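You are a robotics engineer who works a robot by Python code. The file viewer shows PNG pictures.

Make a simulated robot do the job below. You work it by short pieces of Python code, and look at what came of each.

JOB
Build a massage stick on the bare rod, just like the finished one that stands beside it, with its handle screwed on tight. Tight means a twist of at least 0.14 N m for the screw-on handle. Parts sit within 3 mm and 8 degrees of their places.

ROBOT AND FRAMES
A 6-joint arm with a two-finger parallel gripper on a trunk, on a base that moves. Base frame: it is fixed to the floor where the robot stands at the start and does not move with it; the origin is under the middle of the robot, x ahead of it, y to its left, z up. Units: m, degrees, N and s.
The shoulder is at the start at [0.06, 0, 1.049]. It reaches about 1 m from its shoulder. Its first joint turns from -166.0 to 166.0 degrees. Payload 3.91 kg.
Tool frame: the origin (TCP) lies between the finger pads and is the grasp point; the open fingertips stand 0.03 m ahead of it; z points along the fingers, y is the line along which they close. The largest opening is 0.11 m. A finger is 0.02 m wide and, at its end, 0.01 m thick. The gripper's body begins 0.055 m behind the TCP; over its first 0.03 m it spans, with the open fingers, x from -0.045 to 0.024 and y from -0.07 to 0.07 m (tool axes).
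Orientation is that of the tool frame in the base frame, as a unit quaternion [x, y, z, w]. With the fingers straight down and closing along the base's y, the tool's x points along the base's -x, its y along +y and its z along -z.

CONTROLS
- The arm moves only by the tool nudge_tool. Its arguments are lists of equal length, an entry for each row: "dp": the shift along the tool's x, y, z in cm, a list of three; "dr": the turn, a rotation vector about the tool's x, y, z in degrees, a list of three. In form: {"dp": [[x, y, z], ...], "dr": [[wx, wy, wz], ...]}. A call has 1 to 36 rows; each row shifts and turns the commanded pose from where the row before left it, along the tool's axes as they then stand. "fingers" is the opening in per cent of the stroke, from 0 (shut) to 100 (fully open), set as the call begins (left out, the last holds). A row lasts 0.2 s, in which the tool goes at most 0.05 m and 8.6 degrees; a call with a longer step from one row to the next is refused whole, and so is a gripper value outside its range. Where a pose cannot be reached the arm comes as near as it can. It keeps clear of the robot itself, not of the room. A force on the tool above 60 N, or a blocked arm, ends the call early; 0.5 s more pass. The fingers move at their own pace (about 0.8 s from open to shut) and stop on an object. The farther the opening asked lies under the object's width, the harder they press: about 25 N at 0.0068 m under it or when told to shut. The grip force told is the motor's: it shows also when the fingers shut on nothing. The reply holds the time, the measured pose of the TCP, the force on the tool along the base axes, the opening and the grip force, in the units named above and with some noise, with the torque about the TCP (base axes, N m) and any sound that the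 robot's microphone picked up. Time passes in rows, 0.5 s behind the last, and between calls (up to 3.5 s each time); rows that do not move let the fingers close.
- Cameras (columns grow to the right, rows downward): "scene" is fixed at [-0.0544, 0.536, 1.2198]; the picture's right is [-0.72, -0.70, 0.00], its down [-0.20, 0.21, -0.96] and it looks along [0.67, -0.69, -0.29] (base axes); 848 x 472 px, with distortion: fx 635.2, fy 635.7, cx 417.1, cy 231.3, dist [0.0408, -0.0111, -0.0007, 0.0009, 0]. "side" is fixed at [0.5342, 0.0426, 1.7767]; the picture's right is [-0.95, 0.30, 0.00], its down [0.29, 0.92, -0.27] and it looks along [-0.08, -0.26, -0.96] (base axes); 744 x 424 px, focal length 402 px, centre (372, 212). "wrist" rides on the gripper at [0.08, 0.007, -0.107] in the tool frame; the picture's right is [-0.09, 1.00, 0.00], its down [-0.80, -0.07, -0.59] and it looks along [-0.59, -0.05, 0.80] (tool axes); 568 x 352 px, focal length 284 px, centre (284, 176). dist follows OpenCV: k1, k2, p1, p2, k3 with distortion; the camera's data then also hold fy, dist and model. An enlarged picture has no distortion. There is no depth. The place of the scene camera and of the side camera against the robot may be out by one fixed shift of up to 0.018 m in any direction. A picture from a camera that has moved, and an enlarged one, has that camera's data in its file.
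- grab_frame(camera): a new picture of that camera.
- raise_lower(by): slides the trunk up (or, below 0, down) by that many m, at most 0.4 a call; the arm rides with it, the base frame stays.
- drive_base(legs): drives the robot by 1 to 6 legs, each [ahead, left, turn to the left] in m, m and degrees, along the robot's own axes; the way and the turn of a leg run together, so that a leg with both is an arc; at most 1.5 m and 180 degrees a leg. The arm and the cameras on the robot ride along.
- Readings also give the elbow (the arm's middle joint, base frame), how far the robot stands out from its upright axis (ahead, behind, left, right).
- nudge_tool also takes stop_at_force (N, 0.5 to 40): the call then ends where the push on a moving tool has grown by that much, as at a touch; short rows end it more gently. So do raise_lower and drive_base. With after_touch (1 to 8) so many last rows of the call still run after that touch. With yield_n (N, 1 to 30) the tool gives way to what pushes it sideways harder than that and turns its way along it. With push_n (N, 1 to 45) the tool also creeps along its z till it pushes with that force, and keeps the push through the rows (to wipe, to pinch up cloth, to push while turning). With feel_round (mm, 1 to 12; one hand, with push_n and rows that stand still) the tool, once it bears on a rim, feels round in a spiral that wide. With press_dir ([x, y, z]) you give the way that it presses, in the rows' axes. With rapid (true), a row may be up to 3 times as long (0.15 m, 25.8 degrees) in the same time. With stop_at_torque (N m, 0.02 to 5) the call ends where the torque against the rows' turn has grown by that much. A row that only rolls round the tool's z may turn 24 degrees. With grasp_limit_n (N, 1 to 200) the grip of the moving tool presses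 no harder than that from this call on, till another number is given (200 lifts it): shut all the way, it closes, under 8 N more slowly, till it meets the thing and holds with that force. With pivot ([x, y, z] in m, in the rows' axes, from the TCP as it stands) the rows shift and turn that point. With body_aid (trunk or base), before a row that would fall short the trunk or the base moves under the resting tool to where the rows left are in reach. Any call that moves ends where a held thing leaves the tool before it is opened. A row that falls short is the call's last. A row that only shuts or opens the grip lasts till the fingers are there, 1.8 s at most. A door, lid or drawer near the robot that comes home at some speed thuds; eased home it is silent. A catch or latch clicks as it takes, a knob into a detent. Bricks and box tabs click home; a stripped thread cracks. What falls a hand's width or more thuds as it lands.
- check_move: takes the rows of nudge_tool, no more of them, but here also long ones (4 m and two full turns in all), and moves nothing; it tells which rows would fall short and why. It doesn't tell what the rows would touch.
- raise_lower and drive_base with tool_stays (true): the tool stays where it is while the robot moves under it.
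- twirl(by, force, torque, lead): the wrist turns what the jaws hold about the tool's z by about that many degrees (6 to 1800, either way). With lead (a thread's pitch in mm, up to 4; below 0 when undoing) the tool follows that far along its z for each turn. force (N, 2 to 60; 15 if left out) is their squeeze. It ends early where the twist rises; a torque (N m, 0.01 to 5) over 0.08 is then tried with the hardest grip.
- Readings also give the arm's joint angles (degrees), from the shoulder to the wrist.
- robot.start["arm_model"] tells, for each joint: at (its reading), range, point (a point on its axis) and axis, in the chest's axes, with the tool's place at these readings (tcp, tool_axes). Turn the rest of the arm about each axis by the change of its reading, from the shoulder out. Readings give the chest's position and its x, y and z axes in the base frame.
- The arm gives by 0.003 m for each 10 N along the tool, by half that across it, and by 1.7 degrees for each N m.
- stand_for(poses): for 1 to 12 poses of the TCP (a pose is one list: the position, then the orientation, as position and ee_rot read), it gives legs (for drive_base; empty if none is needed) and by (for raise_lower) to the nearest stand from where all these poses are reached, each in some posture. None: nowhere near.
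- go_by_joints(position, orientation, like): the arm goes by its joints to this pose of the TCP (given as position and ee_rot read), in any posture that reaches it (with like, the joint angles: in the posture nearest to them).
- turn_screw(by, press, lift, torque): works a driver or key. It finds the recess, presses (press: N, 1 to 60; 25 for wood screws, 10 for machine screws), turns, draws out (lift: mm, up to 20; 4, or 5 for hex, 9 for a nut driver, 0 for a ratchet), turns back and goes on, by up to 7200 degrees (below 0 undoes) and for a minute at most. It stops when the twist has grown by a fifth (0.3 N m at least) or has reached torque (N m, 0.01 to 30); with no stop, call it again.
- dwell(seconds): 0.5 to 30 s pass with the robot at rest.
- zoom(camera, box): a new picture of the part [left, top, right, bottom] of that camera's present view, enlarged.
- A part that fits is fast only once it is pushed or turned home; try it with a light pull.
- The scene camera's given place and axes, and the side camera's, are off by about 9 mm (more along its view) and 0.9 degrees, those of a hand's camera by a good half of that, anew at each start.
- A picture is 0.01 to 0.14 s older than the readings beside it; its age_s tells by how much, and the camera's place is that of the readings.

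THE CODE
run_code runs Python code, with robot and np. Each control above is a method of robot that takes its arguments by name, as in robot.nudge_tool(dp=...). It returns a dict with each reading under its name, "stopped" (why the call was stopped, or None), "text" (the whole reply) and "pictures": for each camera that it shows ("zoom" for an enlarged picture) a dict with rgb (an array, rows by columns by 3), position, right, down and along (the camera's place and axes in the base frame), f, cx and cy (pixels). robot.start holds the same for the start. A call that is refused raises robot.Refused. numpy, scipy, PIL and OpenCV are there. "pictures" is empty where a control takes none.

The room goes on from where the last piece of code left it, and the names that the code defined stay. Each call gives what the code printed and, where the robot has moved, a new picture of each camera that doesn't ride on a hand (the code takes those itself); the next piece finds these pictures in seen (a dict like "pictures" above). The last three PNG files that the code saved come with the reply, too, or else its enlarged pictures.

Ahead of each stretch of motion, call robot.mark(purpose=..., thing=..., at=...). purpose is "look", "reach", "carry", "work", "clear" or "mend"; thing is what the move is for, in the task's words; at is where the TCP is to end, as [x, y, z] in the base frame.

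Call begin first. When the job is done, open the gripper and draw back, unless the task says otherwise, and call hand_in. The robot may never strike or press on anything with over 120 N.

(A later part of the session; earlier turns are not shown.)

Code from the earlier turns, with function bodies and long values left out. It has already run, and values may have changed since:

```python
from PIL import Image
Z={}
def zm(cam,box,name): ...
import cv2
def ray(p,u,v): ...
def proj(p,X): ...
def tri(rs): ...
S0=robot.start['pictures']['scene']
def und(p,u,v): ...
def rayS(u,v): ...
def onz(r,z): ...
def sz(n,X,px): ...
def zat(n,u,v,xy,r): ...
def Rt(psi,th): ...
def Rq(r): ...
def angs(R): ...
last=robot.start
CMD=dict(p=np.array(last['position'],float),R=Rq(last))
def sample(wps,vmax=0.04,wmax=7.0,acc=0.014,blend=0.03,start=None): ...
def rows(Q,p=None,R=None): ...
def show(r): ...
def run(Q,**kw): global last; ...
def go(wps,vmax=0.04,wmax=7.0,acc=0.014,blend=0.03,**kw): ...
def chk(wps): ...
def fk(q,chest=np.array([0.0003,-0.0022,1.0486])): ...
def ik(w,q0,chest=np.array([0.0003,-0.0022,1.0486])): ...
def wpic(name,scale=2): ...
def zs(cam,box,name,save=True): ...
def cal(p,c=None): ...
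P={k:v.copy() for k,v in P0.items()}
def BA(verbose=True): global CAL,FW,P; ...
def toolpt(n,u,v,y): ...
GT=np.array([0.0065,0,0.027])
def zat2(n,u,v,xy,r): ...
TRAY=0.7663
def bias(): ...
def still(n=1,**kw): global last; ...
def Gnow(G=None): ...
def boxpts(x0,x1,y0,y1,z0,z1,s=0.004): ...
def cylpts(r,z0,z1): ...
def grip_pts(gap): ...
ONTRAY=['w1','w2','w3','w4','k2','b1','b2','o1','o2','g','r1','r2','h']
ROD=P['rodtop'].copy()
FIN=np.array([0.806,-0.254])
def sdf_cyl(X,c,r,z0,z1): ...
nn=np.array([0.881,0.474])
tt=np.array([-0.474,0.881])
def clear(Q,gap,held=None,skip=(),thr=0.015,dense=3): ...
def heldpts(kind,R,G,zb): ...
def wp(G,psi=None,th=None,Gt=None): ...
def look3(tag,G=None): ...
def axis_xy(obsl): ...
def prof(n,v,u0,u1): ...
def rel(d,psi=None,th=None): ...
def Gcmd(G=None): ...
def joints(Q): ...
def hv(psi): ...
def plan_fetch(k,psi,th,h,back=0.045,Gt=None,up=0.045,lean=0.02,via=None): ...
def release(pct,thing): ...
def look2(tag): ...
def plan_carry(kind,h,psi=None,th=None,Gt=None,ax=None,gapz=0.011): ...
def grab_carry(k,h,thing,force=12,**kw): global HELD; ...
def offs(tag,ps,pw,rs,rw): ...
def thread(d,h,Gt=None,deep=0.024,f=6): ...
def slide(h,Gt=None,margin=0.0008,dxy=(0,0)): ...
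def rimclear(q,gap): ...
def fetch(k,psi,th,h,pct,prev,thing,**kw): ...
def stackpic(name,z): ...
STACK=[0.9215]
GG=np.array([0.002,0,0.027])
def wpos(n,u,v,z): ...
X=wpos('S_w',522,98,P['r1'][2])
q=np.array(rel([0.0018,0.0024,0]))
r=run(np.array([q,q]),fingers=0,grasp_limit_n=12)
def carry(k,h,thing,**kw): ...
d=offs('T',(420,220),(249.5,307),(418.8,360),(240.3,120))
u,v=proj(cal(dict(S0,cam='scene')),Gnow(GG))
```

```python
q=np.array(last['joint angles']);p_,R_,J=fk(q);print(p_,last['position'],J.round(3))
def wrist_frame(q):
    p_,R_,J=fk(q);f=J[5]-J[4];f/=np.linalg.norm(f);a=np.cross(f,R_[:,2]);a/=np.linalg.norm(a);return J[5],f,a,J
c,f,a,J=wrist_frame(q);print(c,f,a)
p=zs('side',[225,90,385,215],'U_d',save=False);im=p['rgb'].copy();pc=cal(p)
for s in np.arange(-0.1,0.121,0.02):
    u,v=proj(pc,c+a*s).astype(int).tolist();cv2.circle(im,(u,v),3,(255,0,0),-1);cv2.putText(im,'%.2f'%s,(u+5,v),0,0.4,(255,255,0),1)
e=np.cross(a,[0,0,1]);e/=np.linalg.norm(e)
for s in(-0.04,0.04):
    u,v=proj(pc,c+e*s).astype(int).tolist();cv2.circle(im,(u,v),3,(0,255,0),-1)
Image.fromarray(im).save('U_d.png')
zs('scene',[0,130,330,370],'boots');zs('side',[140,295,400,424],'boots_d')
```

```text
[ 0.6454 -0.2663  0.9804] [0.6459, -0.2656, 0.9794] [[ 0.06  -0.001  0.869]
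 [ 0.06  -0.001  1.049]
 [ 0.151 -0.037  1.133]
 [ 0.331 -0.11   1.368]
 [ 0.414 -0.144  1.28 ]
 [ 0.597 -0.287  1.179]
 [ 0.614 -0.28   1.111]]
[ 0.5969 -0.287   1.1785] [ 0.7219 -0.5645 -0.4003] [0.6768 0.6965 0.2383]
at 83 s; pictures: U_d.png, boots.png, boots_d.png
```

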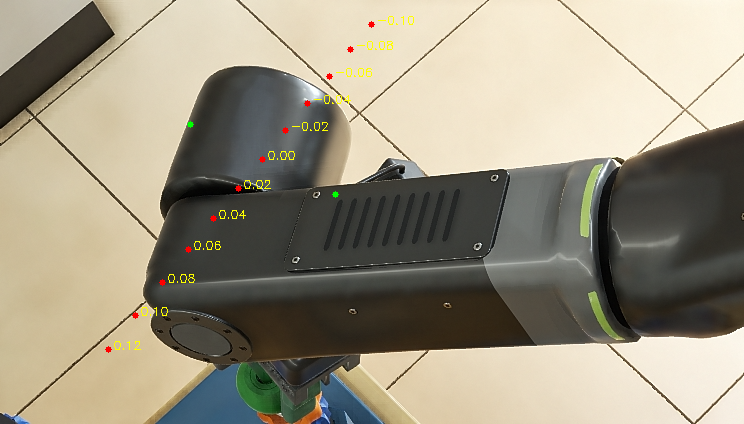

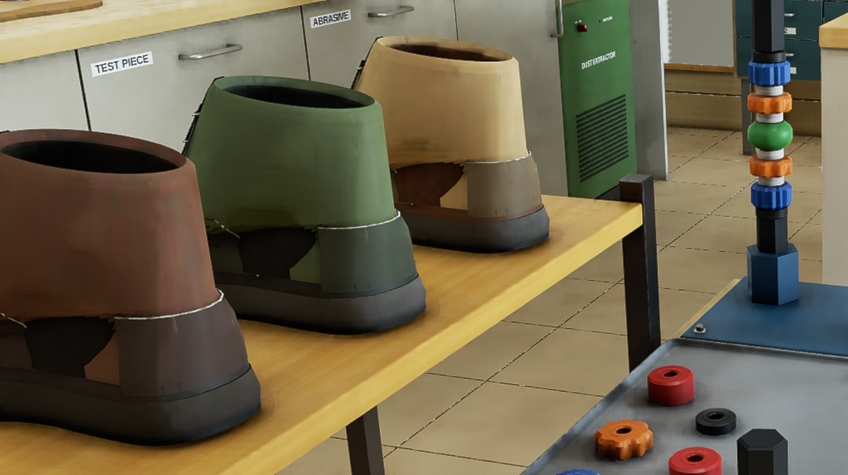

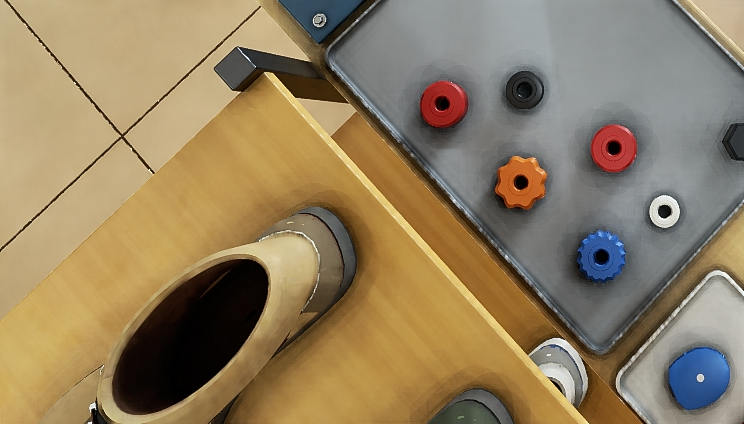

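```python
pb=cal(Z['boots_d']);pS=cal(Z['boots'])
for nm,u,v,z in[('top rim',270,268,1.04),('heel',356,250,0.91),('heel mid',318,262,0.955),('green heel',505,398,0.91),('edge1',270,72,0.896),('edge2',587,422,0.896)]:
    X=onz(ray(pb,u,v),z);print(nm,X,'n',(X[:2]@nn).round(3),'t',(X[:2]@tt).round(3))
print('shelf corner',tri([ray(pS,642,205),ray(pb,270,72)]))
def armclear(w_,q0=np.array([0,60,0,70,0,45,-20.])):
    q,c_=ik(np.array(w_),q0);c,f,a,J=wrist_frame(q);e=np.cross(a,f);an=np.linspace(0,2*np.pi,30)
    pts=[c+a*s+r*(np.cos(t)*f+np.sin(t)*e) for s,r in[(-.047,.043),(-.02,.043),(.02,.043),(.05,.038),(.09,.036)] for t in an]
    for lam in np.linspace(0,1,8): pts+=[(c+a*0.055)*(1-lam)+J[4]*lam+.045*(np.cos(t)*a+np.sin(t)*e) for t in an]
    X=np.array(pts);n_=X[:,:2]@nn;t_=X[:,:2]@tt
    lim=np.interp(X[:,2],[0.9,0.96,1.05,1.06],[0.68,0.69,0.705,0.8])
    return dict(boots=round(float(np.maximum(lim-n_,-0.39-t_).min()*1000)),rod=round(float(sdf_cyl(X,ROD,.005,0,ROD[2]).min()*1000)),stack=round(float(sdf_cyl(X,ROD,.021,0,STACK[-1]).min()*1000)),fin=round(float(sdf_cyl(X,FIN,.024,0,1.1).min()*1000))),q.round(0)
GV=np.array([0,0,0.027]);STACK=[0.947]
for k,psis,ths,gap in[('w1',(-62,-55,-45),(0,12),0.052),('o1',(15,28,40),(0,12),0.056),('b2',(15,28),(0,12),0.054),('w4',(0,28),(0,),0.054),('k2',(0,28),(0,),0.052)]:
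    for th in ths:
        for psi in psis:
            w_=wp(np.r_[P[k][:2],TRAY+0.005],psi,th,GV if th==0 else GG)
            print(k,th,psi,clear([w_],gap,thr=0.03,skip=(k,)),min(rimclear(w_,gap)),*armclear(w_))
```

```text
top rim [0.7757 0.0385 1.04  ] n 0.702 t -0.334
heel [0.7599 0.0449 0.91  ] n 0.691 t -0.321
heel mid [0.7734 0.0443 0.955 ] n 0.702 t -0.328
green heel [0.6845 0.167  0.91  ] n 0.682 t -0.177
edge1 [ 0.7965 -0.0951  0.896 ] n 0.657 t -0.461
edge2 [0.6372 0.2002 0.896 ] n 0.656 t -0.126
shelf corner (array([ 0.7957, -0.0945,  0.8991]), [np.float64(0.00015206643445085286), np.float64(0.00015206643445087514)])
w1 0 -62 {'body-stack': 15.9} 8.5 {'boots': 153, 'rod': 33, 'stack': 39, 'fin': 141} [12. 62.  0. 73.  0. 45. 50.]
w1 0 -55 {'body-stack': 16.0} 4.4 {'boots': 153, 'rod': 33, 'stack': 39, 'fin': 141} [12. 62.  0. 73.  0. 45. 43.]
w1 0 -45 {'body-stack': 16.1} -1.3 {'boots': 153, 'rod': 33, 'stack': 39, 'fin': 141} [12. 62.  0. 73.  0. 45. 33.]
w1 12 -62 {} 6.4 {'boots': 156, 'rod': 68, 'stack': 66, 'fin': 179} [  9.  60.   0.  83. -19.  31.  69.]
w1 12 -55 {} 2.3 {'boots': 161, 'rod': 70, 'stack': 68, 'fin': 183} [  9.  60.   0.  84. -18.  29.  61.]
w1 12 -45 {} -3.4 {'boots': 167, 'rod': 73, 'stack': 71, 'fin': 186} [ 10.  60.   0.  84. -15.  27.  48.]
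o1 0 15 {'finger-k2': 22.7, 'finger-b2': 23.3, 'finger-r1': 26.1, 'body-shelf': 15.9, 'body-boot': 27.3} 25.8 {'boots': 19, 'rod': 240, 'stack': 226, 'fin': 239} [-10.  63.   0.  70.   0.  47.  -5.]
o1 0 28 {'finger-k2': 29.1, 'finger-b2': 24.5, 'finger-r1': 27.6, 'body-shelf': 18.7, 'body-boot': 27.2} 34.0 {'boots': 19, 'rod': 240, 'stack': 226, 'fin': 239} [-10.  63.   0.  70.   0.  47. -18.]
o1 0 40 {'finger-b2': 24.1, 'finger-r1': 26.4, 'body-shelf': 16.1, 'body-boot': 27.2} 27.9 {'boots': 19, 'rod': 240, 'stack': 226, 'fin': 239} [-10.  63.   0.  70.   0.  47. -30.]
o1 12 15 {'finger-k2': 21.7, 'finger-b2': 22.1, 'finger-r1': 27.5} 23.7 {'boots': 57, 'rod': 220, 'stack': 210, 'fin': 254} [-9. 60.  0. 78.  3. 29. -8.]
o1 12 28 {'finger-k2': 27.8, 'finger-b2': 24.3, 'finger-r1': 27.8} 31.9 {'boots': 57, 'rod': 209, 'stack': 199, 'fin': 246} [ -8.  61.   0.  77.   8.  31. -26.]
o1 12 40 {'finger-b2': 24.8, 'finger-r1': 25.7} 25.8 {'boots': 55, 'rod': 200, 'stack': 190, 'fin': 237} [ -7.  61.   0.  75.  12.  34. -42.]
b2 0 15 {'finger-o1': 24.9, 'finger-r2': 27.3, 'body-shelf': 22.6} 9.5 {'boots': 32, 'rod': 316, 'stack': 302, 'fin': 328} [-18.  60.   0.  77.   0.  42.   3.]
b2 0 28 {'finger-o1': 26.1, 'body-shelf': 25.4} 10.7 {'boots': 32, 'rod': 316, 'stack': 302, 'fin': 328} [-18.  60.   0.  77.   0.  42. -10.]
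b2 12 15 {'finger-o1': 27.0, 'finger-r2': 24.9, 'cam-h': 24.8} 9.7 {'boots': 69, 'rod': 303, 'stack': 291, 'fin': 340} [-18.  58.   0.  87.  -2.  23.   5.]
b2 12 28 {'finger-o1': 26.7, 'cam-h': 24.8} 10.7 {'boots': 67, 'rod': 291, 'stack': 280, 'fin': 331} [-17.  58.   0.  85.   5.  25. -16.]
w4 0 0 {'finger-b2': 27.9, 'finger-r2': 6.2} -1.2 {'boots': 88, 'rod': 303, 'stack': 291, 'fin': 343} [-18.  56.   0.  89.   0.  34.  18.]
w4 0 28 {'finger-r2': 6.3} -0.8 {'boots': 88, 'rod': 303, 'stack': 291, 'fin': 343} [-18.  56.   0.  89.   0.  34. -10.]
k2 0 0 {'finger-o1': 14.7} 69.9 {'boots': 67, 'rod': 162, 'stack': 152, 'fin': 194} [-3. 62.  0. 74.  0. 44.  3.]
k2 0 28 {'finger-o1': 23.6, 'finger-r1': 23.8, 'finger-r2': 26.7} 87.6 {'boots': 66, 'rod': 162, 'stack': 152, 'fin': 194} [ -3.  62.   0.  74.   0.  44. -25.]
at 83 s; pictures: none, as the robot has not moved
```

```python
TV=6
g=np.r_[P['w1'][:2],TRAY+0.0055]
W=[rel(-hv(24)*0.06+[0,0,0.004]),wp([0.585,-0.20,0.90],-35,9,GV),wp(g+[-0.003,0.003,0.028],-62,TV,GV)]
Q=sample(W,blend=[0.025,0.05],acc=0.011,wmax=8.0);c=clear(Q,0.054,thr=0.025);print(len(Q),c,joints(Q),[armclear(q)[0] for q in Q[3::4]])
assert min(c.values())>3
release(49,'green ball')
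robot.mark(purpose='reach',thing='white spacer',at=list(wp(g,-62,TV,GV)[:3]))
run(Q)
def look2(tag,G=None):
    u,v=proj(cal(dict(S0,cam='scene')),Gnow(G));zs('scene',[u-70,v-45,u+70,v+33],tag+'_s')
    zs('wrist',[175,35,395,171],tag+'_w')
look2('V',GV)
```

```text
16 {'finger-rod': 20.0, 'finger-stack': 7.1, 'body-rod': 9.8} ('end', array([10., 58.,  0., 79., -7., 40., 57.]), 'min bend', np.float64(40.0), 'q7 range', np.float64(-55.0), np.float64(57.0), 'max step', np.float64(11.0)) [{'boots': 361, 'rod': 133, 'stack': 200, 'fin': 167}, {'boots': 324, 'rod': 116, 'stack': 177, 'fin': 177}, {'boots': 214, 'rod': 85, 'stack': 131, 'fin': 181}, {'boots': 160, 'rod': 54, 'stack': 75, 'fin': 166}]
t 84.2 p [0.6463, -0.266, 0.9795] ang [23.86 14.79 -0.07] err mm [-2.1 -0.8 -0.6] F [0.6, -0.5, 0.1] M [-0.03, -0.01, 0.0] gap 0.0539 grip 0.0 stopped None
    mean force: [-0.28, 0.17, -0.23] | joint angles: [22.1, 49.2, 0.0, 61.9, 12.4, 59.0, -51.3] | joints allow a turn about the tool's z of: [220.0, -120.0] | chest position: [0.0025, -0.0007, 1.0488]
t 87.8 p [0.6001, -0.1813, 0.8245] ang [-62.09   6.    -0.4 ] err mm [-2.2 -1.6 -2.2] F [0.4, 0.1, -0.7] M [0.0, 0.01, 0.01] gap 0.0539 grip 0.0 stopped None
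    joint angles: [10.2, 57.5, 0.0, 79.9, -7.9, 39.3, 57.9] | joints allow a turn about the tool's z of: [110.0, -230.0] | chest position: [0.0027, -0.0003, 1.0488]
at 88 s; pictures: scene, side, V_s.png, V_w.png
```

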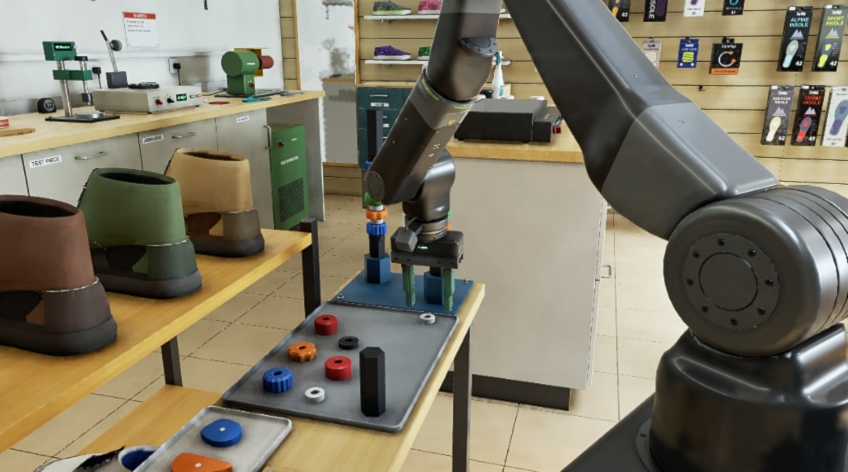

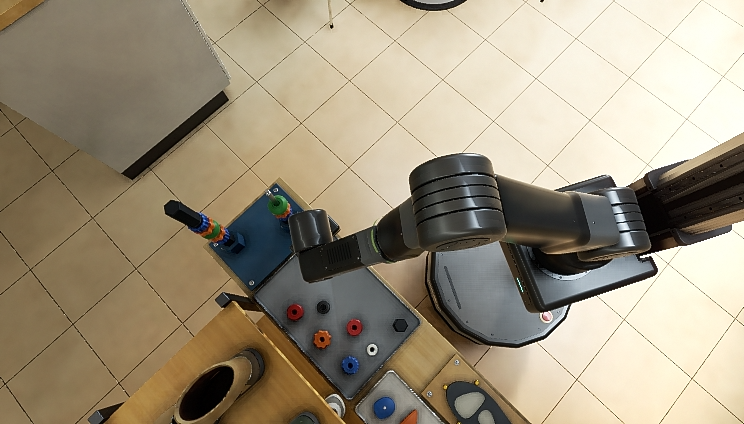

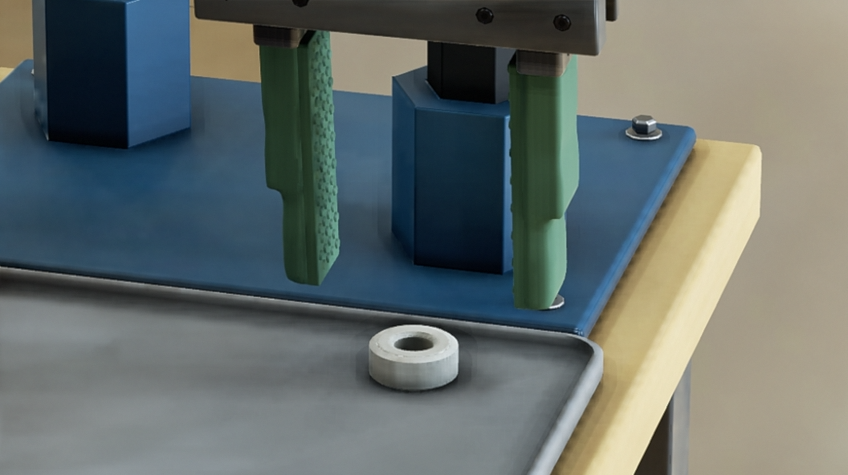

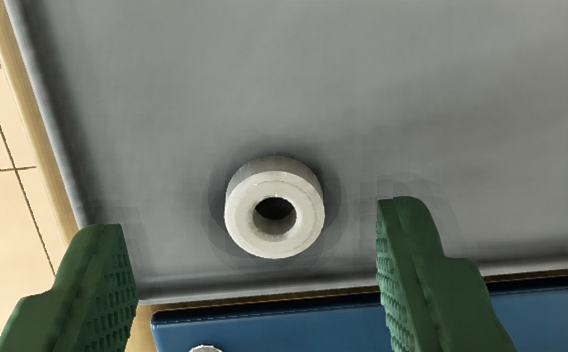

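```python
X=wpos('V_w',274.5,215,P['w1'][2]);print(X,P['w1'],Gnow(GV),Gcmd(GV))
def tips(n):
    p=Z[n];im=p['rgb'].copy();c=cal(p)
    for s in(1,-1):
        for x in(-0.009,0.009):
            u,v=proj(c,p['tcp']+p['R']@[x,s*p['gap']/2,0.0297]);cv2.circle(im,(int(u),int(v)),2,(255,0,0),-1);print(s,x,round(u,1),round(v,1))
    Image.fromarray(im).save(n+'_t.png')
tips('V_s')
print(tri([ray(cal(Z['V_w']),274.5,215),ray(cal(Z['V_s']),413.5,343)]))
```

```text
[ 0.6092 -0.1834  0.775 ] [ 0.6067 -0.1852  0.775 ] [ 0.6013 -0.1839  0.7976] [ 0.6037 -0.1822  0.7998]
1 -0.009 340.1 256.7
1 0.009 321.6 287.8
-1 -0.009 528.8 277.6
-1 0.009 512.8 309.5
(array([ 0.6086, -0.1853,  0.7739]), [np.float64(0.0015102854907423084), np.float64(0.001510285490742258)])
at 88 s; pictures: V_s_t.png
```

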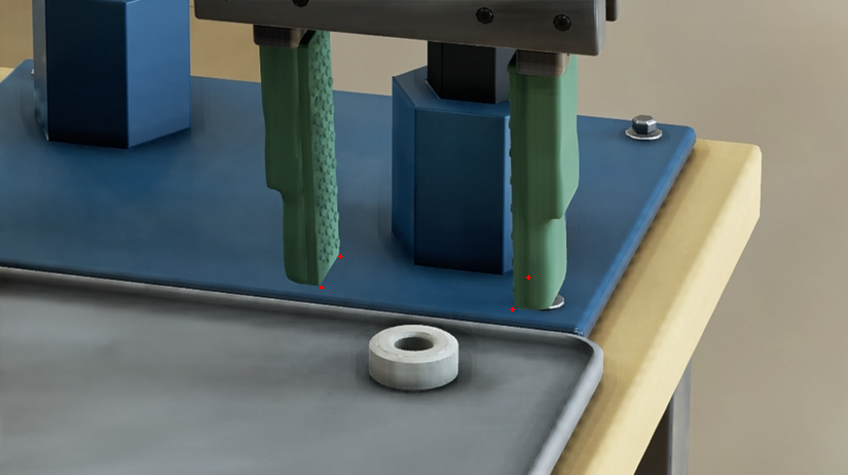

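```python
for n in ['W0','A1','B1','D_w','H_w','K_w','N_w','Q_w','S_w','T_w','V_w']:
    p=Z[n];print(n,(p['R'].T@(p['position']-p['tcp'])*1000).round(1),(p['R'].T@p['along']).round(4),(p['R'].T@p['right']).round(4))
c=cal(Z['V_w']);p=Z['V_w']
print([proj(c,p['tcp']+p['R']@[0.0094,s*p['gap']/2,0.0297]).round(1) for s in(-1,1)])
print(robot.zoom(camera='wrist',box=[175,35,395,171])['pictures']['zoom']['position'],p['position'])
```

```text
W0 [  77.5    6.  -106.6] [-0.5922 -0.0546  0.804 ] [-0.0886  0.996   0.0025]
A1 [  79.4    5.5 -105.9] [-0.5931 -0.0502  0.8035] [-0.0869  0.9963 -0.0019]
B1 [  78.3    5.5 -104.8] [-0.5936 -0.0521  0.8031] [-0.0886  0.9961 -0.0008]
D_w [  80.3    6.8 -107. ] [-0.5904 -0.0544  0.8054] [-0.0888  0.996   0.0021]
H_w [  79.     4.9 -106. ] [-0.5917 -0.0501  0.8046] [-0.0875  0.9961 -0.0022]
K_w [  78.8    6.7 -105.1] [-0.5909 -0.0519  0.8051] [-0.0861  0.9963  0.0011]
N_w [  79.3    5.7 -105.5] [-0.5912 -0.05    0.805 ] [-0.0854  0.9964 -0.0009]
Q_w [  79.     6.2 -106.3] [-0.5928 -0.0534  0.8037] [-0.0885  0.9961  0.001 ]
S_w [  79.6    5.5 -105.5] [-0.5938 -0.0543  0.8029] [-0.0881  0.9962  0.0022]
T_w [  80.6    5.4 -105.5] [-0.592  -0.0515  0.8043] [-0.0894  0.996  -0.0018]
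V_w [  79.5    8.3 -107.2] [-0.5916 -0.0519  0.8046] [-0.088   0.9961 -0.0004]
[array([112. , 225.7]), array([361.4, 203. ])]
[ 0.5658 -0.0973  0.9227] [ 0.5658 -0.0973  0.9227]
at 88 s; pictures: 152_zoom.png
```

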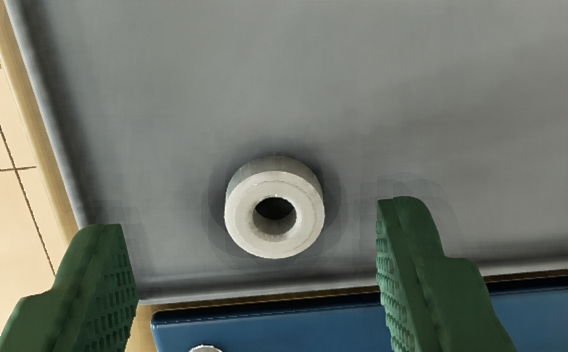

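```python
ns=['W0','A1','B1','D_w','H_w','K_w','N_w','Q_w','S_w','T_w','V_w']
WT={k:np.mean([Z[n]['R'].T@(cal(Z[n])[k]-(Z[n]['tcp'] if k=='position' else 0)) for n in ns],0) for k in('position','right','down','along')}
def wcam(n,tcp=None,R=None):
    p=Z[n];tcp=p['tcp'] if tcp is None else tcp;R=p['R'] if R is None else R
    return dict(position=tcp+R@WT['position'],right=R@WT['right'],down=R@WT['down'],along=R@WT['along'],f=p['f'],cx=p['cx'],cy=p['cy'])
c=wcam('V_w');p=Z['V_w']
print([proj(c,p['tcp']+p['R']@[0.0094,s*p['gap']/2,0.0297]).round(1) for s in(-1,1)])
def woff(n,u,v,z,G):
    X=onz(ray(wcam(n),u,v),z);d=X-Gnow(G);print('part',X,'offset mm',(d*1000).round(1));return d
d=woff('V_w',274.5,215,P['w1'][2],GV)
dz=TRAY+0.0052-Gnow(GV)[2]
go([rel([d[0],d[1],dz*0.55]),rel([d[0],d[1],dz])],vmax=0.012,acc=0.005,blend=0.008,fingers=38)
print(Gnow(GV));look2('W',GV)
```

```text
[array([121.5, 225.4]), array([373.1, 202.6])]
part [ 0.6071 -0.1843  0.775 ] offset mm [  5.9  -0.5 -22.7]
t 89.3 p [0.6074, -0.1822, 0.7993] ang [-61.97   6.08  -0.1 ] err mm [-0.8 -2.  -1.2] F [-0.6, 0.4, -0.6] M [-0.04, 0.0, 0.01] gap 0.0421 grip 0.2 stopped None
    joint angles: [10.1, 60.6, 0.0, 78.6, -8.1, 37.2, 58.2] | joints allow a turn about the tool's z of: [110.0, -230.0] | chest position: [0.0026, -0.0003, 1.0488]
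[ 0.6087 -0.1847  0.7725]
at 89 s; pictures: scene, side, W_s.png, W_w.png
```

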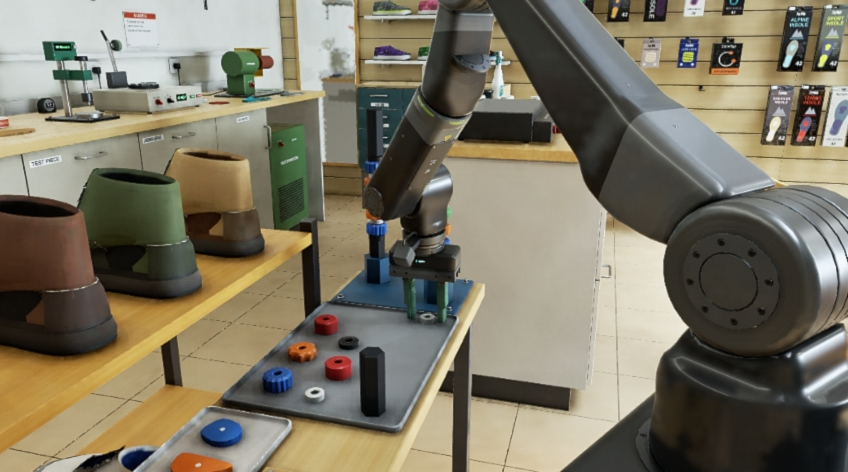

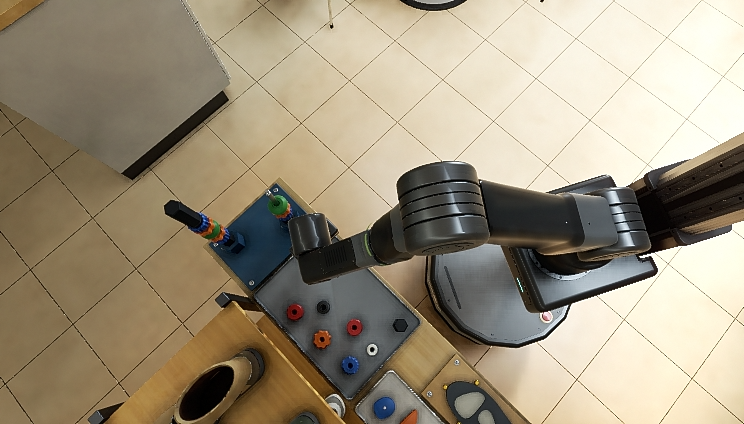

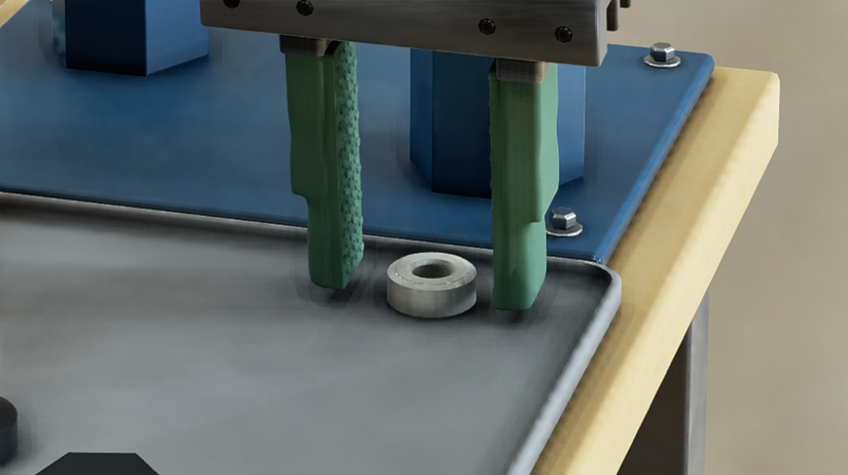

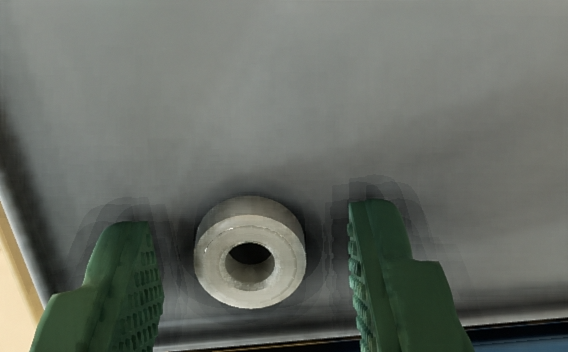

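```python
r=still(1,fingers=0,grasp_limit_n=12)
assert 0.021<r['finger_gap']<0.027
AX=np.array([0.6530,-0.2622])
carry('w1',0.006,'white spacer',psi=22,th=TV,Gt=GV,gapz=0.012)
def look2h(tag,G):
    u,v=proj(cal(dict(S0,cam='scene')),Gnow(G));zs('scene',[u-70,v-20,u+70,v+58],tag+'_s')
    zs('wrist',[190,60,380,178],tag+'_w')
look2h('X',GV);stackpic('X_st',0.93)
```

```text
t 91.2 p [0.6076, -0.1823, 0.7998] ang [-62.08   5.78  -0.27] err mm [-0.6 -2.1 -0.7] F [-0.6, 0.3, 2.6] M [-0.02, -0.02, 0.0] gap 0.0239 grip 12.1 stopped None
    mean force: [-0.31, -0.05, 0.32] | joint angles: [10.2, 60.7, 0.0, 78.1, -7.8, 37.9, 57.8] | joints allow a turn about the tool's z of: [110.0, -230.0] | chest position: [0.0025, -0.0003, 1.0489]
19 {'finger-rod': 16.9, 'held-rod': 12.0} ('end', array([ 20.,  47.,   0.,  51.,   4.,  78., -42.]), 'min bend', np.float64(39.0), 'q7 range', np.float64(-42.0), np.float64(58.0), 'max step', np.float64(8.0))
t 95.4 p [0.6491, -0.2646, 1.0712] ang [21.95  5.76  0.17] err mm [-1.3 -1.3 -2.2] F [0.1, -0.4, -0.5] M [0.0, -0.02, 0.03] gap 0.0239 grip 12.8 stopped None
    joint angles: [19.6, 46.4, 0.0, 51.8, 4.0, 77.5, -42.2] | joints allow a turn about the tool's z of: [210.0, -130.0] | chest position: [0.0026, -0.0007, 1.0488]
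at 95 s; pictures: scene, side, X_s.png, X_w.png, X_st.png
```

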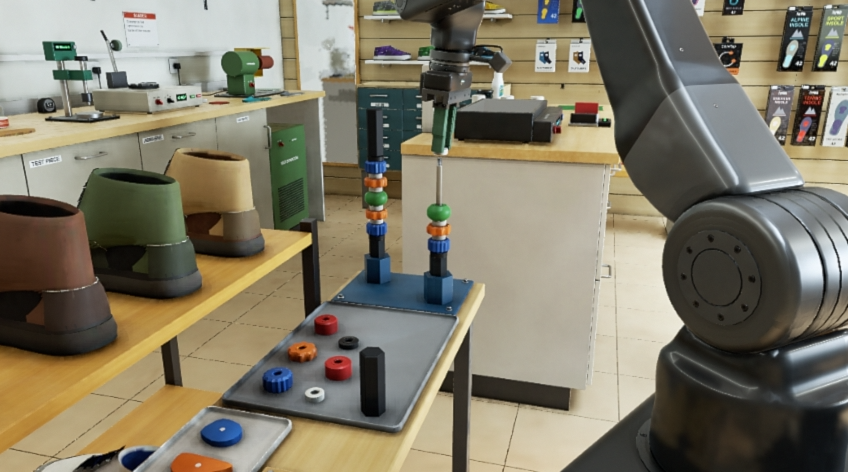

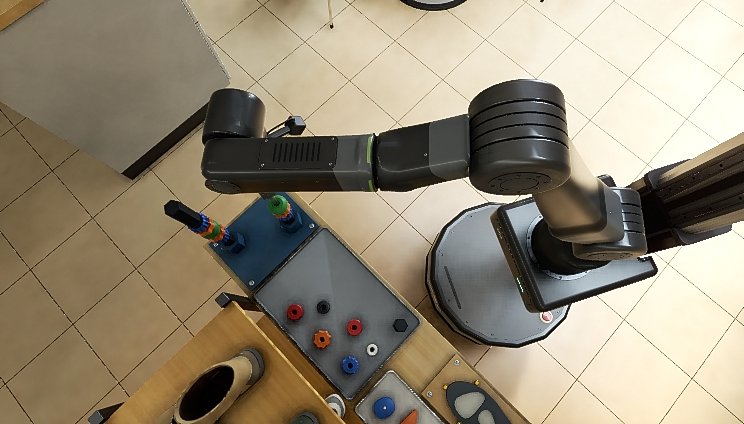

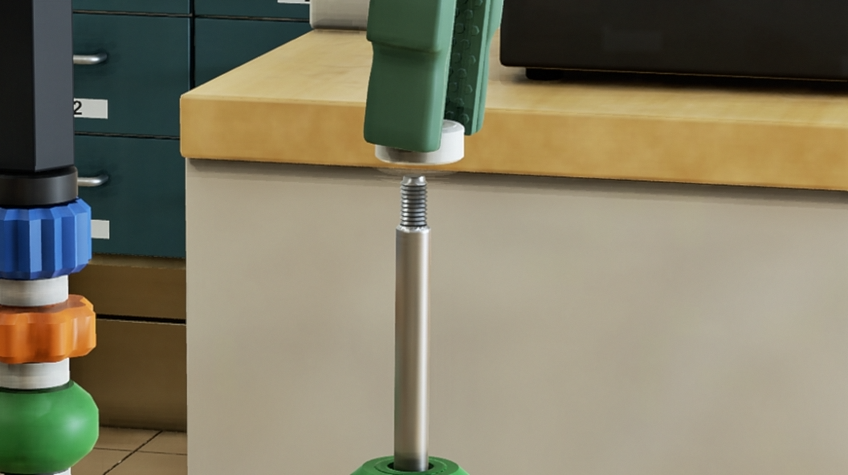

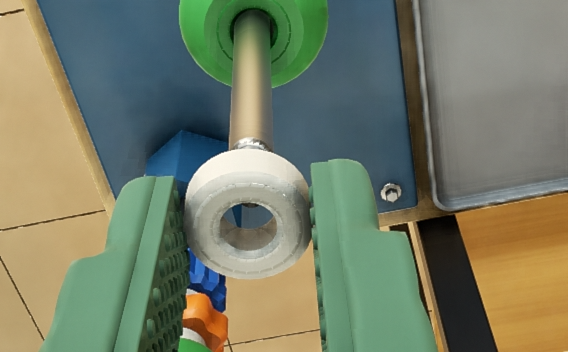

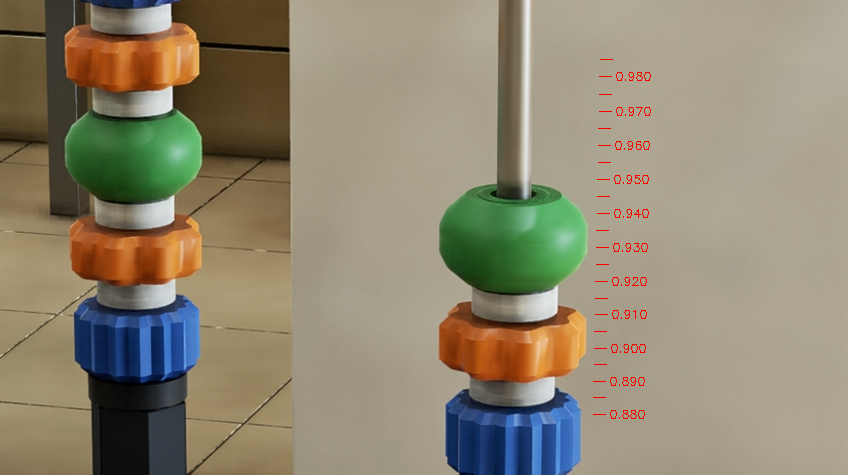

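```python
d=offs('X',(419.8,152),(248.5,229),(412.8,245),(251,125))
assert np.linalg.norm(d)<0.0035
if thread(d,0.006,Gt=GV) and np.linalg.norm(last['ft_force'])<5:
    go([rel([0,0,0.9550-Gcmd(GV)[2]])],vmax=0.014,acc=0.005)
print(Gcmd(GV))
u,v=proj(cal(dict(S0,cam='scene')),Gnow(GV));zs('scene',[u-80,v-65,u+80,v+30],'Y_s')
```

```text
part [ 0.6516 -0.2622] rod [ 0.6531 -0.2614] Gcmd [ 0.647  -0.2646  1.0458] diff mm [1.52 0.74]
t 97.4 p [0.6503, -0.264, 1.0375] ang [21.93  5.75  0.17] err mm [-1.6 -1.5  0.1] F [-0.8, -0.4, 0.4] M [0.01, -0.02, 0.02] gap 0.0239 grip 12.4 stopped None
    joint angles: [19.5, 48.2, 0.0, 54.3, 4.1, 73.1, -42.4] | joints allow a turn about the tool's z of: [210.0, -130.0] | chest position: [0.0025, -0.0007, 1.0488]
t 99.0 p [0.6497, -0.2631, 0.9828] ang [21.94  5.94 -0.1 ] err mm [-2.2 -0.6  0.9] F [-0.4, 0.0, 2.8] M [0.03, -0.03, 0.04] gap 0.0239 grip 11.6 stopped None
    joint angles: [19.5, 51.3, 0.0, 57.8, 4.3, 66.4, -42.9] | joints allow a turn about the tool's z of: [210.0, -130.0] | chest position: [0.0024, -0.0006, 1.0489]
[ 0.6545 -0.2615  0.955 ]
at 99 s; pictures: scene, side, Y_s.png
```

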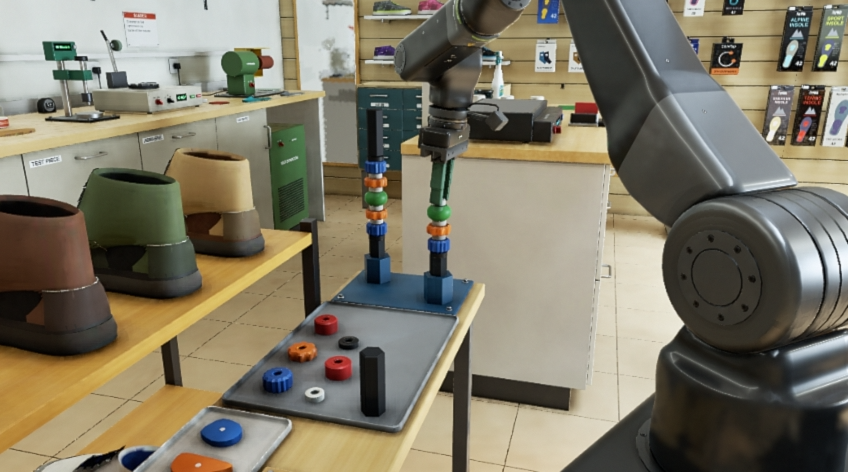

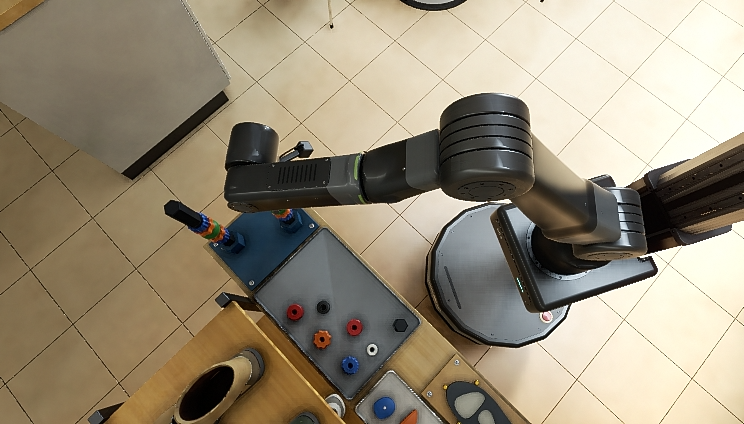

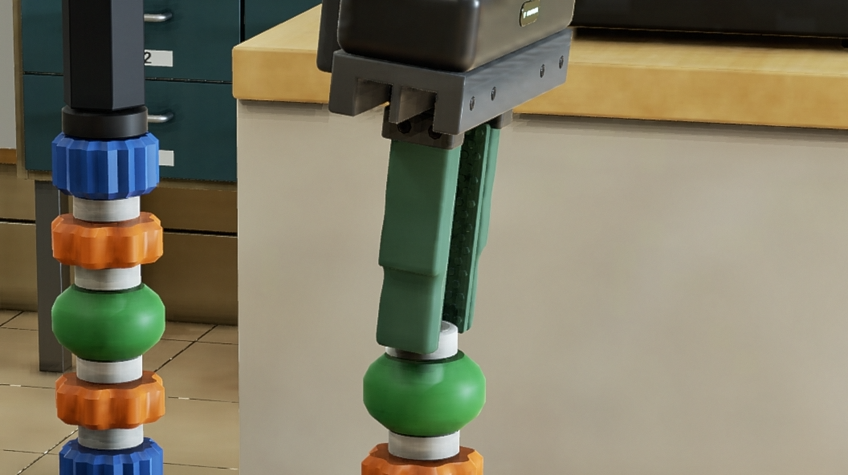

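```python
STACK=[0.9575]
Q=plan_fetch('o1',40,TV,0.0075,back=0.055,Gt=GV,up=0.06,lean=0.012)
c=clear(Q,0.057,thr=0.03);print(c,[armclear(q)[0] for q in Q[-7::2]])
assert min(c.values())>3
fetch('o1',40,TV,0.0075,52,'white spacer','orange roller',back=0.055,Gt=GV,up=0.06,lean=0.012)
look2('a1',GV)
```

```text
{'finger-b2': 24.7, 'finger-o1': 7.0, 'finger-r1': 26.0, 'finger-rod': 8.8, 'finger-stack': -4.4, 'body-rod': -1.2, 'body-shelf': 25.2} [{'boots': 204, 'rod': 134, 'stack': 158, 'fin': 184}, {'boots': 83, 'rod': 193, 'stack': 197, 'fin': 219}, {'boots': 46, 'rod': 215, 'stack': 207, 'fin': 234}, {'boots': 39, 'rod': 218, 'stack': 206, 'fin': 235}]
Traceback (most recent call last):
  File "code53", line 5, in <module>
    assert min(c.values())>3
           ^^^^^^^^^^^^^^^^^
AssertionError
at 99 s; pictures: none, as the robot has not moved
```

```python
def plan_fetch(k,psi,th,h,back=0.05,Gt=None,up=0.06,lean=0.012,side=0.085,rise=0.012,stop=0.0):
    a=angs(CMD['R']);g=np.r_[P[k][:2],TRAY+h];o=-hv(a[0])*back+[0,0,rise]
    W=[rel(o),rel(o+hv(a[0]+90)*side+[0,0,-0.008]),wp(g-hv(psi)*lean+[0,0,up],psi,th,Gt),wp(g+[0,0,stop],psi,th,Gt)]
    return sample(W,blend=[0.024,0.05,0.03],acc=0.011)
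Q=plan_fetch('o1',40,TV,0.0075,Gt=GV)
c=clear(Q,0.057,thr=0.03);print(c,[armclear(q)[0] for q in Q[-7::2]])
assert min(c.values())>3
fetch('o1',40,TV,0.0075,52,'white spacer','orange roller',Gt=GV)
look2('a1',GV)
```

```text
{'finger-b2': 24.7, 'finger-o1': 7.0, 'finger-r1': 26.0, 'finger-rod': 22.4, 'finger-stack': 6.4, 'body-rod': 9.7, 'body-shelf': 25.2} [{'boots': 215, 'rod': 144, 'stack': 170, 'fin': 198}, {'boots': 91, 'rod': 192, 'stack': 198, 'fin': 221}, {'boots': 46, 'rod': 215, 'stack': 207, 'fin': 234}, {'boots': 39, 'rod': 218, 'stack': 206, 'fin': 235}]
15 {'finger-o1': 7.1, 'finger-stack': 6.5, 'body-rod': 9.7} [144.8, 169.1, 92.4, 27.7] ('end', array([ -8.,  62.,   0.,  73.,   5.,  40., -35.]), 'min bend', np.float64(40.0), 'q7 range', np.float64(-46.0), np.float64(-35.0), 'max step', np.float64(6.0))
t 99.8 p [0.6502, -0.2636, 0.98] ang [21.95  5.96  0.01] err mm [-1.7 -1.1 -1.9] F [-0.6, 0.2, 0.3] M [0.03, 0.0, 0.0] gap 0.0572 grip 0.2 stopped None
    mean force: [0.09, -0.04, 1.54] | joint angles: [19.5, 51.3, 0.0, 58.1, 4.3, 66.1, -42.9] | joints allow a turn about the tool's z of: [210.0, -130.0] | chest position: [0.0026, -0.0007, 1.0488]
t 103.7 p [0.6496, 0.0317, 0.8006] ang [40.18  5.92  0.16] err mm [-2.7 -1.5 -0.1] F [-0.1, -0.3, 0.2] M [0.01, 0.02, 0.01] gap 0.0572 grip 0.1 stopped None
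    joint angles: [-8.3, 61.3, 0.0, 73.5, 5.0, 40.2, -35.5] | joints allow a turn about the tool's z of: [200.0, -130.0] | chest position: [0.0022, 0.0012, 1.0486]
[0.6517 0.0336 0.7737] [0.6545 0.035  0.7811]
at 104 s; pictures: scene, side, a1_s.png, a1_w.png
```

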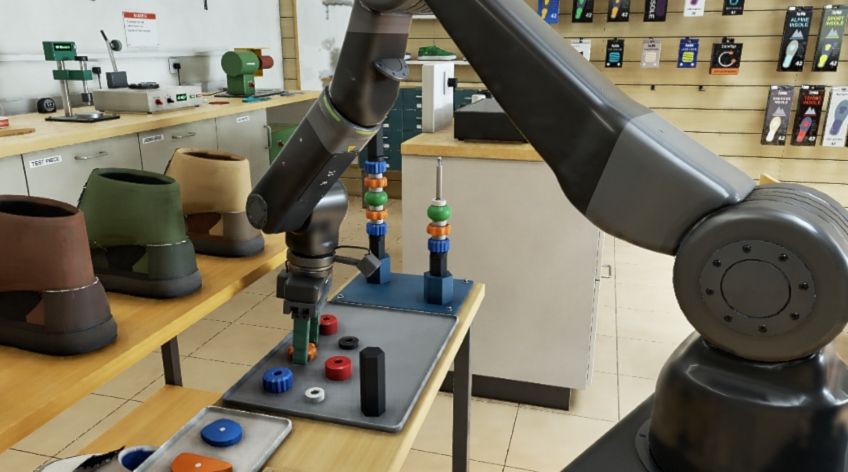

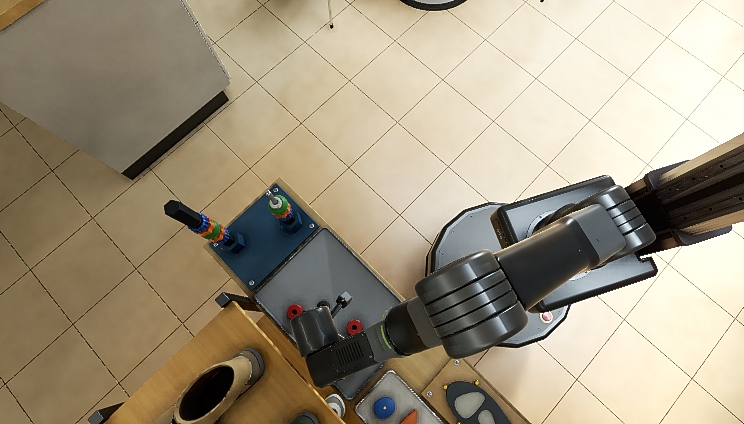

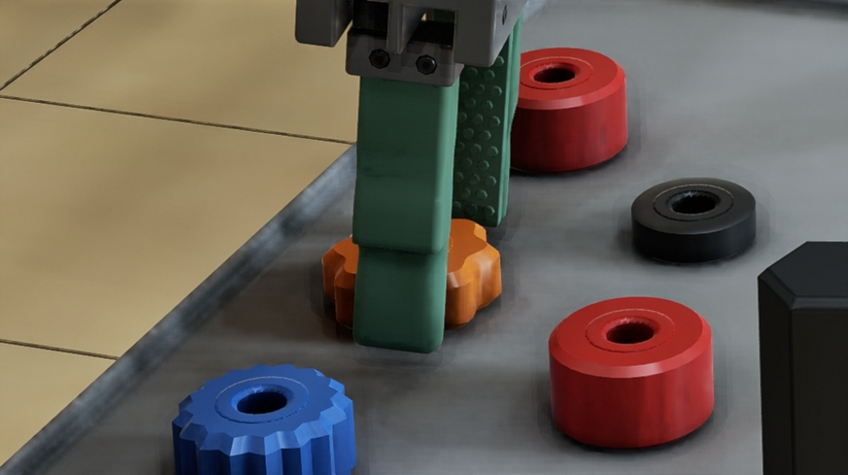

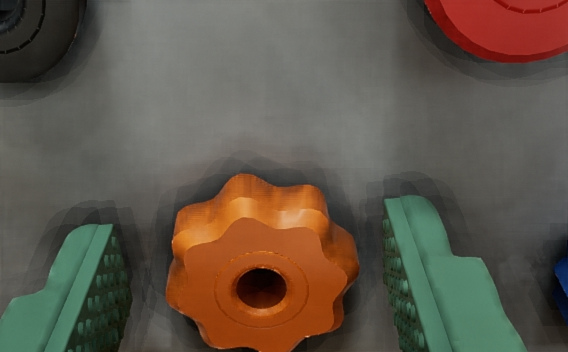

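```python
d=woff('a1_w',261.5,290,P['o1'][2],GV)
def close_with(d,force=12):
    q=np.array(rel([d[0],d[1],0]));return run(np.array([q,q]),fingers=0,grasp_limit_n=force)
assert np.linalg.norm(d[:2])<0.007
r=close_with(d);assert 0.037<r['finger_gap']<0.045
AX=np.array([0.6541,-0.2617])
carry('o1',0.0075,'orange roller',psi=24,th=TV,Gt=GV,gapz=0.013)
look2h('b1',GV)
```

```text
part [0.6528 0.037  0.7811] offset mm [1.1 3.4 7.3]
t 105.1 p [0.6521, 0.0356, 0.8001] ang [40.06  5.58 -0.08] err mm [-1.3 -1.  -0.6] F [-0.7, 0.7, 1.5] M [0.04, 0.02, -0.02] gap 0.0417 grip 9.4 stopped None
    joint angles: [-8.7, 61.5, 0.0, 73.3, 4.4, 40.4, -34.6] | joints allow a turn about the tool's z of: [200.0, -130.0] | chest position: [0.0021, 0.0012, 1.0486]
15 {'finger-rod': 23.0, 'body-shelf': 22.2, 'held-rod': 13.0} ('end', array([ 19.,  47.,   0.,  51.,   4.,  78., -44.]), 'min bend', np.float64(41.0), 'q7 range', np.float64(-44.0), np.float64(-34.0), 'max step', np.float64(4.0))
t 108.6 p [0.6504, -0.2654, 1.0743] ang [24.03  5.96 -0.1 ] err mm [-1.1 -2.6 -1.6] F [0.0, 0.1, -0.2] M [-0.02, -0.04, -0.02] gap 0.0412 grip 11.8 stopped None
    joint angles: [19.6, 46.4, 0.0, 51.2, 4.1, 78.0, -44.5] | joints allow a turn about the tool's z of: [210.0, -120.0] | chest position: [0.0013, -0.0004, 1.0485]
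at 109 s; pictures: scene, side, b1_s.png, b1_w.png
```

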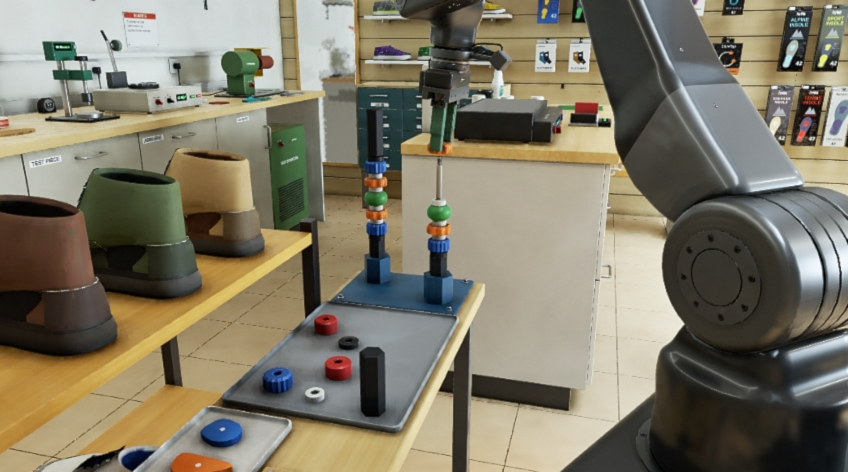

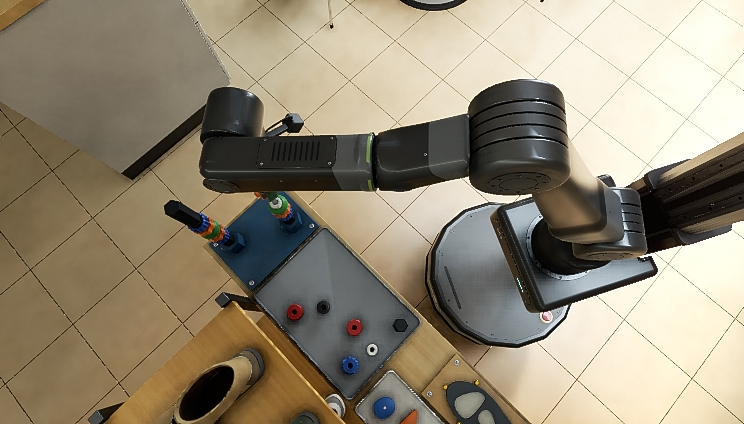

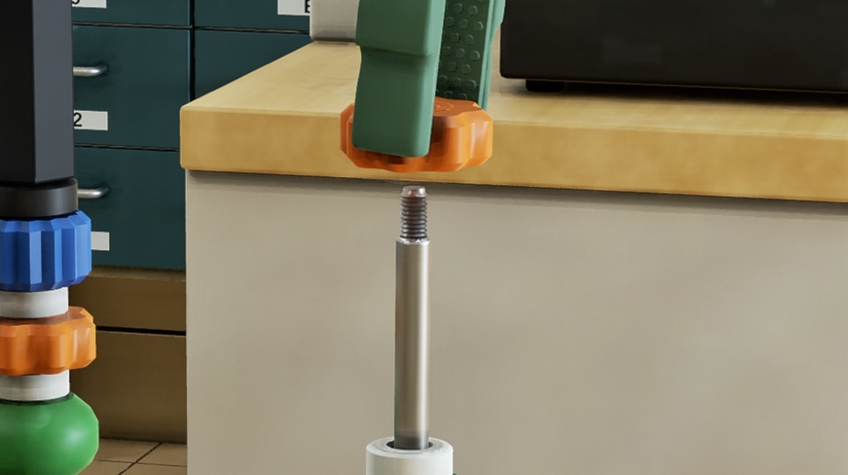

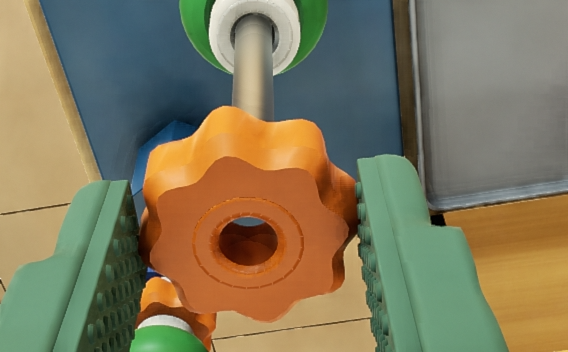

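```python
d=offs('b1',(416.5,140),(248,243),(412.8,255),(253,95))
assert np.linalg.norm(d)<0.0035
if thread(d,0.0075,Gt=GV) and np.linalg.norm(last['ft_force'])<5:
    go([rel([0,0,STACK[-1]+0.0075+0.0015-Gcmd(GV)[2]])],vmax=0.014,acc=0.005)
print(Gcmd(GV))
u,v=proj(cal(dict(S0,cam='scene')),Gnow(GV));zs('scene',[u-80,v-55,u+80,v+40],'b2_s')
STACK=[0.9735]
for psi in(-25,-15,0,28,60):
    w_=wp(np.r_[P['w4'][:2],TRAY+0.005],psi,TV,GV);print(psi,clear([w_],0.042,thr=0.03,skip=('w4',)),rimclear(w_,0.042),*armclear(w_))
```

```text
part [ 0.653  -0.2622] rod [ 0.6532 -0.2615] Gcmd [ 0.6482 -0.2643  1.0483] diff mm [0.2  0.71]
t 111.4 p [0.6493, -0.2632, 1.0383] ang [24.03  5.96 -0.1 ] err mm [-2.4 -1.1 -0.6] F [-0.6, 0.2, 0.0] M [0.0, -0.02, 0.0] gap 0.0412 grip 12.0 stopped None
    joint angles: [19.6, 48.0, 0.0, 54.4, 4.2, 73.1, -44.8] | joints allow a turn about the tool's z of: [210.0, -120.0] | chest position: [0.0012, -0.0005, 1.0485]
t 113.0 p [0.6485, -0.263, 0.9929] ang [24.03  6.04 -0.23] err mm [-3.2 -0.9 -0.5] F [0.6, -0.3, 2.3] M [-0.03, 0.01, -0.02] gap 0.0412 grip 11.5 stopped None
    joint angles: [19.5, 50.4, 0.0, 57.6, 4.3, 67.5, -45.1] | joints allow a turn about the tool's z of: [210.0, -120.0] | chest position: [0.0011, -0.0004, 1.0486]
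[ 0.6543 -0.261   0.9665]
-25 {'finger-b2': 16.6, 'finger-r2': 20.0, 'finger-h': 26.0, 'body-h': 6.3} [260.9, 87.9, 9.0, 76.2] {'boots': 107, 'rod': 320, 'stack': 305, 'fin': 365} [-20.  56.   0.  94. -10.  26.  54.]
-15 {'finger-b2': 21.7, 'finger-r2': 15.2, 'finger-h': 29.9, 'body-h': 15.3} [257.2, 90.3, 6.3, 79.1] {'boots': 108, 'rod': 316, 'stack': 301, 'fin': 363} [-20.  55.   0.  94.  -8.  25.  42.]
0 {'finger-b2': 28.4, 'finger-r2': 10.5, 'body-h': 26.7} [253.7, 95.9, 3.9, 85.2] {'boots': 108, 'rod': 309, 'stack': 294, 'fin': 359} [-19.  55.   0.  94.  -5.  25.  23.]
28 {'finger-r2': 9.5} [253.7, 111.4, 5.2, 98.8] {'boots': 106, 'rod': 295, 'stack': 281, 'fin': 350} [-18.  55.   0.  93.   3.  26. -13.]
60 {'finger-b2': 15.9, 'finger-r2': 10.4, 'body-h': 18.3} [251.7, 94.3, 4.6, 84.5] {'boots': 101, 'rod': 283, 'stack': 268, 'fin': 337} [-16.  55.   0.  91.   9.  30. -51.]
at 113 s; pictures: scene, side, b2_s.png
```

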